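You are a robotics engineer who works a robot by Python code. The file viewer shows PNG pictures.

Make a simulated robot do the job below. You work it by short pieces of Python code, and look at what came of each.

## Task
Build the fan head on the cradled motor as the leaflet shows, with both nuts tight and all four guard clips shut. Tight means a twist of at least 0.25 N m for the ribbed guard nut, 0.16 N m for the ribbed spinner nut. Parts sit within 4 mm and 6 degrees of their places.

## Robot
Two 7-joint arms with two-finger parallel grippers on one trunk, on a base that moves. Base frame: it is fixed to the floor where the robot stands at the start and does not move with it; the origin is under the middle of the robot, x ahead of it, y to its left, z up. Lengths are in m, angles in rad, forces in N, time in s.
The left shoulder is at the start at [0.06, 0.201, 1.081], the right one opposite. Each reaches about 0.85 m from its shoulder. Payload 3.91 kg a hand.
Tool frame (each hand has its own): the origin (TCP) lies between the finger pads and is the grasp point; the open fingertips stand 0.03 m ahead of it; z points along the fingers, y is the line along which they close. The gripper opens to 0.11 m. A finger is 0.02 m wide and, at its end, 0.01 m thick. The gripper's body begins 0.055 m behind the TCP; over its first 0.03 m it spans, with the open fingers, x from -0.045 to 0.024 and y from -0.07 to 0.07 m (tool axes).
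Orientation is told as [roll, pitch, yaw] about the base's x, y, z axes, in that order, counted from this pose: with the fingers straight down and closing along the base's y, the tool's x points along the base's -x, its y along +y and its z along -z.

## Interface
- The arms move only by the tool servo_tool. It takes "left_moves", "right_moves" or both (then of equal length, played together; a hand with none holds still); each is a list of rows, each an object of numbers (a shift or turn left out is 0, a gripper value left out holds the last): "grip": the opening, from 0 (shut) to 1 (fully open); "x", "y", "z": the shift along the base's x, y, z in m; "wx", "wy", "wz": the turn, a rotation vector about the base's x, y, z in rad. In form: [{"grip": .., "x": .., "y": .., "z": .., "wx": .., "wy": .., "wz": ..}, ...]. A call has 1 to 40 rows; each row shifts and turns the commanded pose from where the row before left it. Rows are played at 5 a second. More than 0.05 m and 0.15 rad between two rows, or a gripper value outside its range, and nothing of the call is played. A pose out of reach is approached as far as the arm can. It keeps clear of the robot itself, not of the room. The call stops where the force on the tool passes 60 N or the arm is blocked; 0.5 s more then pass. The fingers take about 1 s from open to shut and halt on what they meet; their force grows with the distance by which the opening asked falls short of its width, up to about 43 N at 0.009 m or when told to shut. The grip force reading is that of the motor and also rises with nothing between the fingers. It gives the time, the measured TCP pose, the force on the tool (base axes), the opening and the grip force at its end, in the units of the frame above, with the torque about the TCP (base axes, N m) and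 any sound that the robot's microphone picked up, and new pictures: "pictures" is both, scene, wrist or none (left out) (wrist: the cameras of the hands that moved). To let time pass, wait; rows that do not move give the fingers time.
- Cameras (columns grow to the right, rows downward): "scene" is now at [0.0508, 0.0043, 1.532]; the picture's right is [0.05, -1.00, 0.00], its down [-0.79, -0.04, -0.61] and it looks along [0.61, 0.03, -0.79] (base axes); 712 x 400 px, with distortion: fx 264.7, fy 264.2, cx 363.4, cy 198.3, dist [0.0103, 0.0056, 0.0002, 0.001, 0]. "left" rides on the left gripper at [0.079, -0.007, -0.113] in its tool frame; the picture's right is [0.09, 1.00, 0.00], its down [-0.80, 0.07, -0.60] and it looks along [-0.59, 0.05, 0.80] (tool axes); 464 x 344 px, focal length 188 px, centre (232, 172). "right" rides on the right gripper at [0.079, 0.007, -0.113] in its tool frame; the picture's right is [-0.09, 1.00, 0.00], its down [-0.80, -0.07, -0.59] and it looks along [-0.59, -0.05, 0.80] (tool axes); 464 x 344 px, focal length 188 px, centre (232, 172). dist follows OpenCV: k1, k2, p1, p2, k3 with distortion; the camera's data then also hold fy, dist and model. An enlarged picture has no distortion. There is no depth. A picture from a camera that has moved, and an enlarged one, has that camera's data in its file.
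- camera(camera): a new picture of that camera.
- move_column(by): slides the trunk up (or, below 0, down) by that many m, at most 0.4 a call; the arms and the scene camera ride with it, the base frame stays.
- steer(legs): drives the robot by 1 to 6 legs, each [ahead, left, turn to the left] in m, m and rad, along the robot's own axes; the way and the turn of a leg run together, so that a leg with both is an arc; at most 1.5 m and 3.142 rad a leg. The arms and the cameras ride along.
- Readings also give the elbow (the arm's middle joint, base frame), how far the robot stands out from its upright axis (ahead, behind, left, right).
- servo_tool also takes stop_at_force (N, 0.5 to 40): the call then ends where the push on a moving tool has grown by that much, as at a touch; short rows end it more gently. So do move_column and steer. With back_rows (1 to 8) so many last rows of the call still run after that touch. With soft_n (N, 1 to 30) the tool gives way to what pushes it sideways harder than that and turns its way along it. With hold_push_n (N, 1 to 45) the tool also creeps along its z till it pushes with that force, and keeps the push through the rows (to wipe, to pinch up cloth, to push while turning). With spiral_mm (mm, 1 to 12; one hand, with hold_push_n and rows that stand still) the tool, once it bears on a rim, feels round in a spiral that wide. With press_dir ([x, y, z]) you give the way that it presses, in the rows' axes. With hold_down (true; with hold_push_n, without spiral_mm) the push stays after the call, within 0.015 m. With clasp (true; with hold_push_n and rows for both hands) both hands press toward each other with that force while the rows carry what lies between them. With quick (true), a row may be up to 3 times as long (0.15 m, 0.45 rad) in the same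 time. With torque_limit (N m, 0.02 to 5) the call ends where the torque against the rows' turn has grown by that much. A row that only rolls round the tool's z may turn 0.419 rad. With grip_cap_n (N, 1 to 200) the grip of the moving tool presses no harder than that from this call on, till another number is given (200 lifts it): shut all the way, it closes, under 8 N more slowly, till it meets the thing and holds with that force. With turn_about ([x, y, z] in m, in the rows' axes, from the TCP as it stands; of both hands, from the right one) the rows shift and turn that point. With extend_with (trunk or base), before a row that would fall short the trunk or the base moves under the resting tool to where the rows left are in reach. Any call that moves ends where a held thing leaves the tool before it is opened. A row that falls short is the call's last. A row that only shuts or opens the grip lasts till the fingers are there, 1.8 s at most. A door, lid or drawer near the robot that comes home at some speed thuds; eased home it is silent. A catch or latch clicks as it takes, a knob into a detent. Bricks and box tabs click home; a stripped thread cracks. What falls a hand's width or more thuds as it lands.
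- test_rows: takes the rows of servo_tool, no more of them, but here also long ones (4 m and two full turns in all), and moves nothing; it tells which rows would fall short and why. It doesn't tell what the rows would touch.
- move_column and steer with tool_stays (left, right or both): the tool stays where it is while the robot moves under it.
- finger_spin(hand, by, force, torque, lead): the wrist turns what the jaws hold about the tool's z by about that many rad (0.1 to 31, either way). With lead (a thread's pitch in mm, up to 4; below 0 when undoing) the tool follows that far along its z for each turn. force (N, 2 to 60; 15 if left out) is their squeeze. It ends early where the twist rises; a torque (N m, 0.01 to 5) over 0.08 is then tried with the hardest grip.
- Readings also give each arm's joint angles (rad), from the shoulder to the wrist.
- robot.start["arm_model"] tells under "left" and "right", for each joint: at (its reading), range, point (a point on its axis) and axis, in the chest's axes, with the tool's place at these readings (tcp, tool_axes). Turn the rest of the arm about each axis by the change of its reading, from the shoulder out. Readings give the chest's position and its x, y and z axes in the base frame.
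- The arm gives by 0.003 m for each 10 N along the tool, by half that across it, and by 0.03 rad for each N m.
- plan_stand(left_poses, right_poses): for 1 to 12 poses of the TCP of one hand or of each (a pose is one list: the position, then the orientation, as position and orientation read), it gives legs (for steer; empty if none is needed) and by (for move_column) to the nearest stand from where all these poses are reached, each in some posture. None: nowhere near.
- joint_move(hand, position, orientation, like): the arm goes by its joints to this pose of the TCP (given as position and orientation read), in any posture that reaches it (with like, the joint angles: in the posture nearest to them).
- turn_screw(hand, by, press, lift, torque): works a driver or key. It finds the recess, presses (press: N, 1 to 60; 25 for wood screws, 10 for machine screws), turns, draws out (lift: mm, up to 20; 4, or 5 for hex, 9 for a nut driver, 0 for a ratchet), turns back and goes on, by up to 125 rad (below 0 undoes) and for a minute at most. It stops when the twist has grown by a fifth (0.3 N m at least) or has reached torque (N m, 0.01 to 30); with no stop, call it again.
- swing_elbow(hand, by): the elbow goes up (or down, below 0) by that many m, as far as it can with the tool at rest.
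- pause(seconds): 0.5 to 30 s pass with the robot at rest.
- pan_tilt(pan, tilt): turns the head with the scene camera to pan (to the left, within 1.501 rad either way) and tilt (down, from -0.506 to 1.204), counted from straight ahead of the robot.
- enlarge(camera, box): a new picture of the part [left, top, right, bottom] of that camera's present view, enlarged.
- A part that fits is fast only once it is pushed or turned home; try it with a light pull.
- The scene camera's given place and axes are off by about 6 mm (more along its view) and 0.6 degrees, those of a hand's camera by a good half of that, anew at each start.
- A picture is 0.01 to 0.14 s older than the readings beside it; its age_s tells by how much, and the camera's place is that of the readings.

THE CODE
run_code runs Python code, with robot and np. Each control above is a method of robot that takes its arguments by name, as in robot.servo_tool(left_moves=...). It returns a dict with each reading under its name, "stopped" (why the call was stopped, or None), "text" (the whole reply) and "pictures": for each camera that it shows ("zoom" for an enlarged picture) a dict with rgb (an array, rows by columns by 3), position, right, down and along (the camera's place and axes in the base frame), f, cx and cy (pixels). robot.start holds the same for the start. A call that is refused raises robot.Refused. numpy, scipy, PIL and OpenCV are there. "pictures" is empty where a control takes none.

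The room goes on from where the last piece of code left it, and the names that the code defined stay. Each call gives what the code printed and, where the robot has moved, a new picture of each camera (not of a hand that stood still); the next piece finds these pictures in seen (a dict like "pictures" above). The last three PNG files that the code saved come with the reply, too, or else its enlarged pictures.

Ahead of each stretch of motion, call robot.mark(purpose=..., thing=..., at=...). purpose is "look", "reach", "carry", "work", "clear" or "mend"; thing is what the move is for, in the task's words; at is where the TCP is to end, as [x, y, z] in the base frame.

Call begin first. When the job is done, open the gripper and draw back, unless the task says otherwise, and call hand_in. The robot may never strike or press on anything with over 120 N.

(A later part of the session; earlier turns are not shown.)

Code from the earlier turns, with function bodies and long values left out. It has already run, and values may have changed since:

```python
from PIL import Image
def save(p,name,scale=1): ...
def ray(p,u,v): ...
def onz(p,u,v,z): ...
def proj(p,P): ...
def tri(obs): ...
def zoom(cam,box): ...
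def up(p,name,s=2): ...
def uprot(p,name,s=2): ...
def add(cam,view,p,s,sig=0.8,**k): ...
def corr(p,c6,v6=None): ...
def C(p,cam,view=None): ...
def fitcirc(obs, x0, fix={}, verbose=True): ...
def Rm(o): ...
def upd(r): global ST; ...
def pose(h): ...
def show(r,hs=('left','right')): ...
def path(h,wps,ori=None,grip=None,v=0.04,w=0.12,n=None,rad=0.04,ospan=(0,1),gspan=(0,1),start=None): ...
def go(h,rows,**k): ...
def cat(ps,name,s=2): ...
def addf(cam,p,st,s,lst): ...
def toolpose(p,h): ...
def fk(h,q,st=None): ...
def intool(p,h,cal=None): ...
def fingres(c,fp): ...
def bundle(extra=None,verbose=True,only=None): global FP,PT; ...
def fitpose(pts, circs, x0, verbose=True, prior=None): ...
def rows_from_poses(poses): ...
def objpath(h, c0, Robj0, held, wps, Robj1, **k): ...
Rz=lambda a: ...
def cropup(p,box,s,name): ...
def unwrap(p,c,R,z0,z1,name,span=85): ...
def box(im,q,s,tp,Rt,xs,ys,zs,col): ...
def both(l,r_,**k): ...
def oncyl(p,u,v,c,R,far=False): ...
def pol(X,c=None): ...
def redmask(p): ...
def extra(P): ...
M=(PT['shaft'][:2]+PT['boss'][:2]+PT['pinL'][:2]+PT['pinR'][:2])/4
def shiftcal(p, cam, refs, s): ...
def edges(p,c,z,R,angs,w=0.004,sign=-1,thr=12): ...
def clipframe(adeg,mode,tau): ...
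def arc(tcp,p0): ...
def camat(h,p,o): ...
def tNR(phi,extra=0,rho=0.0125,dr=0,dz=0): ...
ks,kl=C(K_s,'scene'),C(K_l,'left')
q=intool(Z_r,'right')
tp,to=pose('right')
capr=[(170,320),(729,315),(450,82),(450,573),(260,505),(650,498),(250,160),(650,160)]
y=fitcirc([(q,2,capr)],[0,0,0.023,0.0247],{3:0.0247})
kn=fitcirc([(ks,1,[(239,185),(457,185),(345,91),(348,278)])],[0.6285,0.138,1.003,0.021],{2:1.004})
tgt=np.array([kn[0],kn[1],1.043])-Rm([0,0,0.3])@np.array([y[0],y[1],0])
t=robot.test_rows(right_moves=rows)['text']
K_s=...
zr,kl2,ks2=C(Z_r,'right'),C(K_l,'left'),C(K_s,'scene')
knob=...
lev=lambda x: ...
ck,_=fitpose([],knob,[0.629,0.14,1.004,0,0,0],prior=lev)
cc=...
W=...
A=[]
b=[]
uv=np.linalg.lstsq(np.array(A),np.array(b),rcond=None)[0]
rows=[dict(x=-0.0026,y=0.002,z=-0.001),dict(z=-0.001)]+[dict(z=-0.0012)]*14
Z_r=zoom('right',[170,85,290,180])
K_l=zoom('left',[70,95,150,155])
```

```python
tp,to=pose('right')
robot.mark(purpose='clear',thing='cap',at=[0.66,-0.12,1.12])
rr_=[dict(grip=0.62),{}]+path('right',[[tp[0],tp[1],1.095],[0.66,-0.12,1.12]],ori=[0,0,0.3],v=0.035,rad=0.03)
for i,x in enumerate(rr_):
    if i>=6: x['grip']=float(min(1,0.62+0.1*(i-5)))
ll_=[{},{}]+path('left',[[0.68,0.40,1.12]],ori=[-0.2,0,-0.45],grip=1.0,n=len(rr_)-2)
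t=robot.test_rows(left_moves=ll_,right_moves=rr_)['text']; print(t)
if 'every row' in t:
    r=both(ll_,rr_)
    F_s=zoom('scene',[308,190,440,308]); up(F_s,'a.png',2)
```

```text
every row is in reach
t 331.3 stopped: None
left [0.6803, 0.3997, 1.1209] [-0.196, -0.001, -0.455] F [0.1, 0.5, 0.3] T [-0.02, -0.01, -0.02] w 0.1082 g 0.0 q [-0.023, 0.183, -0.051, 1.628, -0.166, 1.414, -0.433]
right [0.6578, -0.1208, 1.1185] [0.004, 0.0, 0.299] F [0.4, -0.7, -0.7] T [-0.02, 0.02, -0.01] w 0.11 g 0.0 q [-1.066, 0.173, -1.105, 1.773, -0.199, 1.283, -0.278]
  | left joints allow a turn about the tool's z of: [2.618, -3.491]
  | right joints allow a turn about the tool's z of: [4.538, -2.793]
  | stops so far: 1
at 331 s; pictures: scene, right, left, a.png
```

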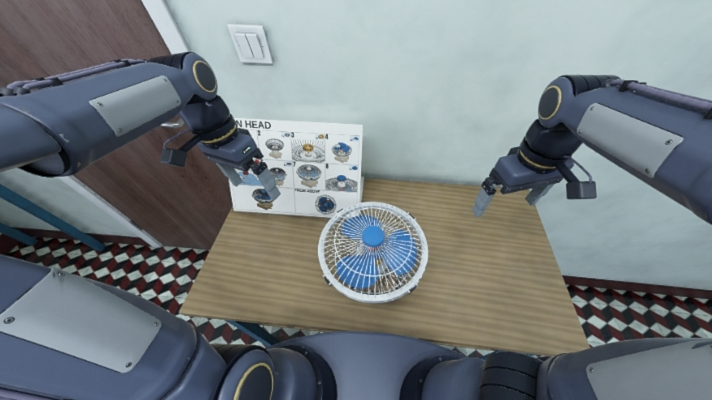

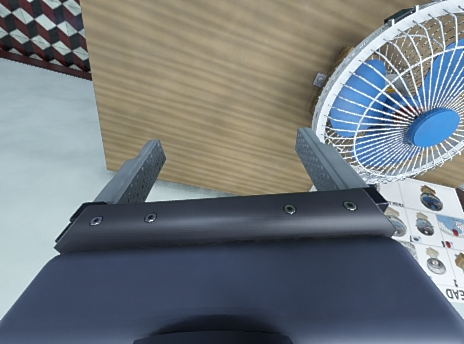

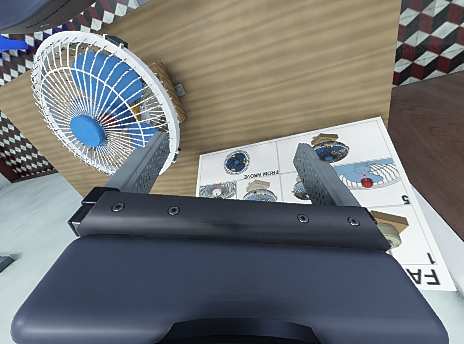

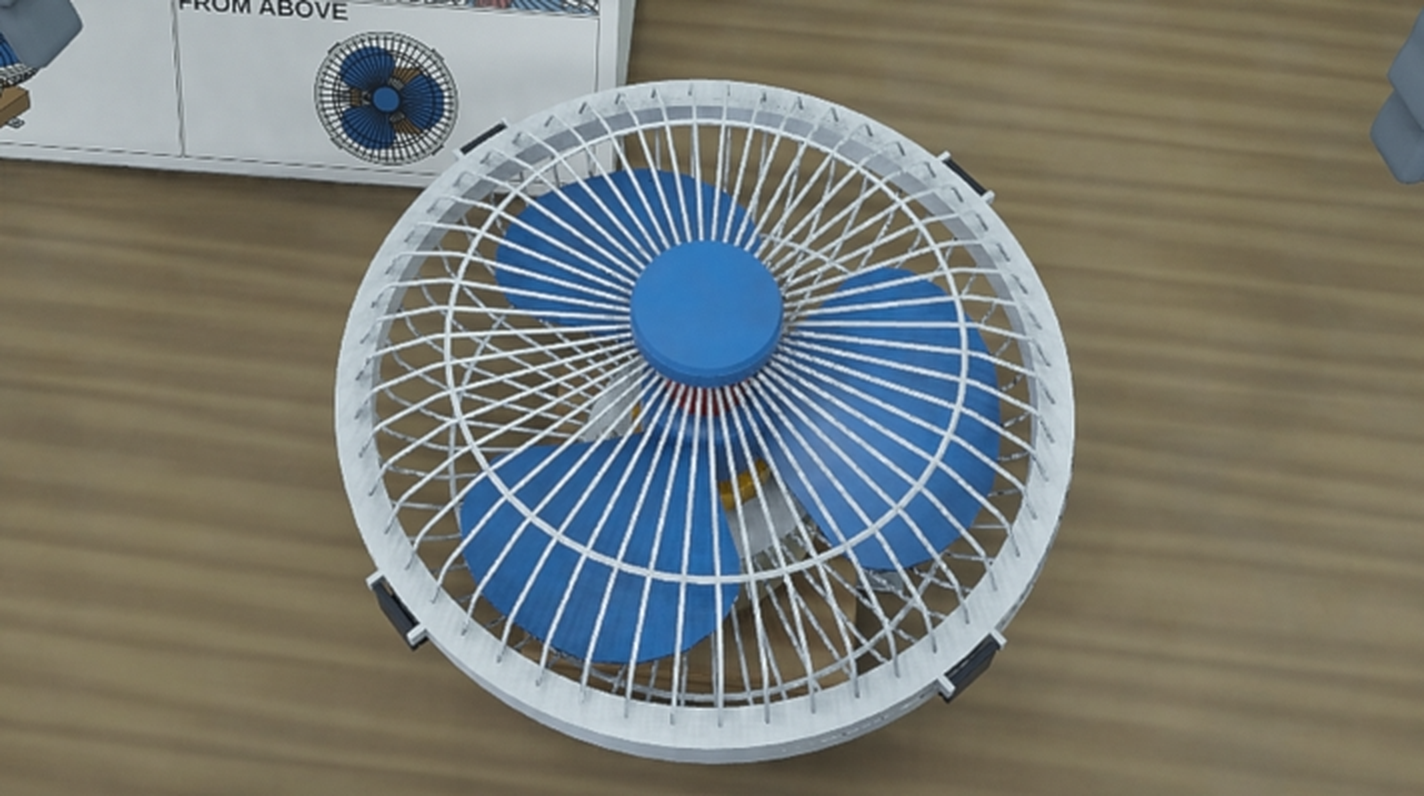

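```python
G1=zoom('left',[75,22,150,78]); G2=zoom('right',[365,0,440,56]); G3=zoom('left',[140,110,200,175]); G4=zoom('right',[300,60,380,150])
Image.fromarray(np.concatenate([np.concatenate([G1['rgb'],G2['rgb']],1),np.concatenate([G3['rgb'],G4['rgb']],1)],0)).resize((1392,1032),Image.LANCZOS).save('a.png')
GL=zoom('left',[20,20,200,180]); GR=zoom('right',[300,0,464,190]); up(GL,'b.png',2)
fs=C(F_s,'scene'); e=edges(fs,M,0.9592,0.1295,np.r_[60:115:3,250:300:3,325:360:3,0:20:3])
fc=fitcirc([(fs,1,e)],[M[0],M[1],0.9592,0.1295],{2:0.9592}); print('front guard off motor axis',fc[:2]-M)
for n,uv in dict(NL=[(371,580),(417,640)],NR=[(1000,638),(946,690)],FL=[(456,153),(503,123)],FR=[(945,156),(990,196)]).items():
    P=np.mean([onz(fs,u/2,v/2,0.9592) for u,v in uv],0); print(n,pol(P,np.r_[fc[:2],0.9592]))
```

```text
[0.6282 0.1401 0.9592 0.13  ] rms mm 0.2
front guard off motor axis [-0.0002  0.0014]
NL R 0.1338 ang 133.0 dz 0.0000
NR R 0.1335 ang 221.9 dz 0.0000
FL R 0.1325 ang 42.9 dz 0.0000
FR R 0.1325 ang 312.0 dz 0.0000
at 331 s; pictures: a.png, b.png
```

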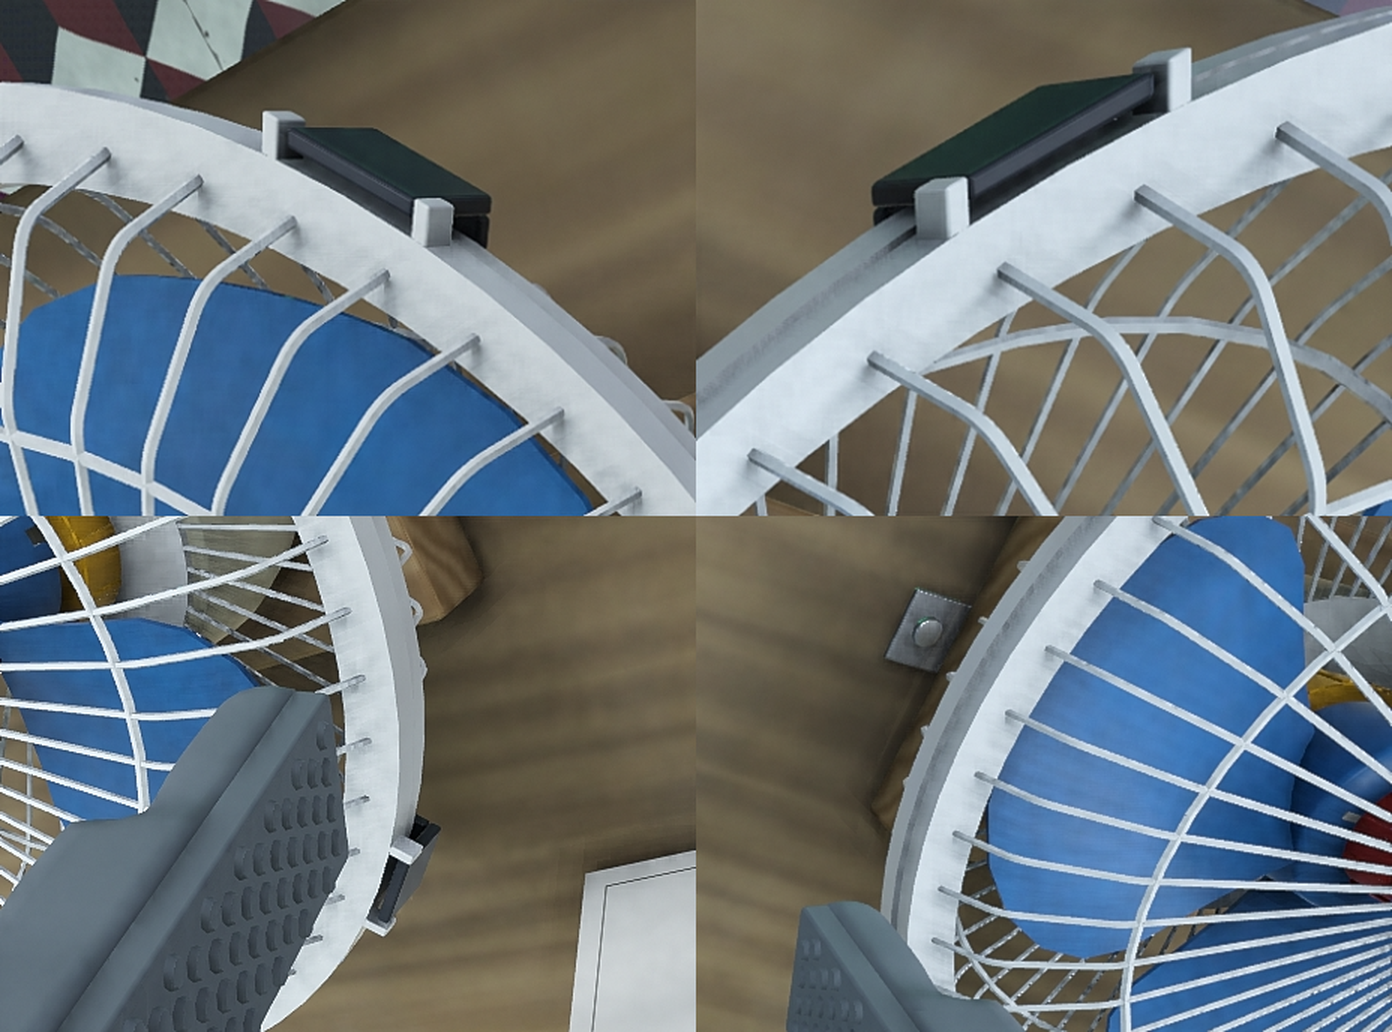

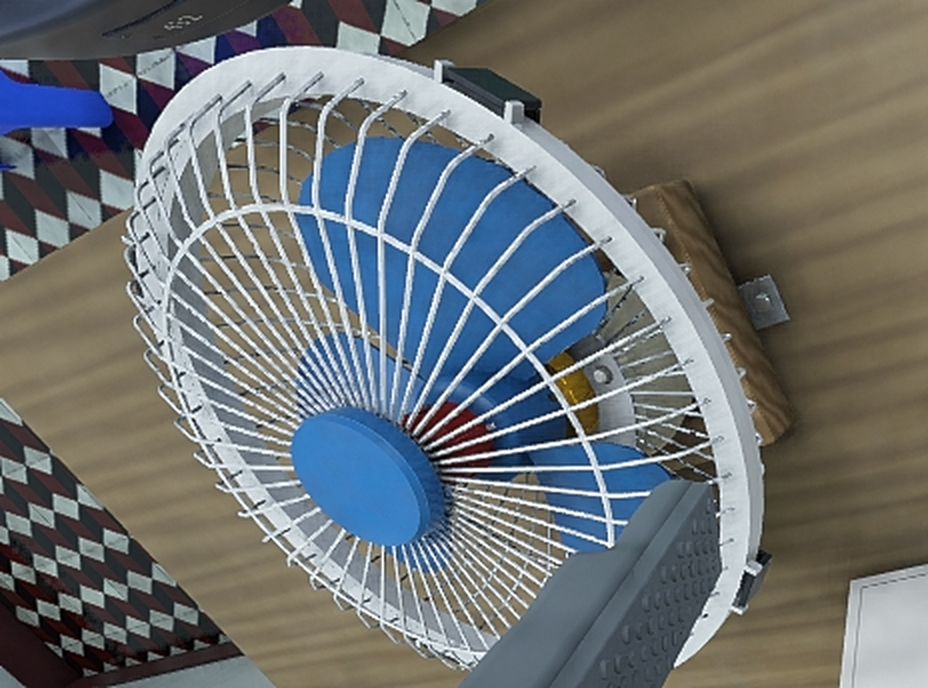

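Request:
hand_in()

```text
Handed in.
```

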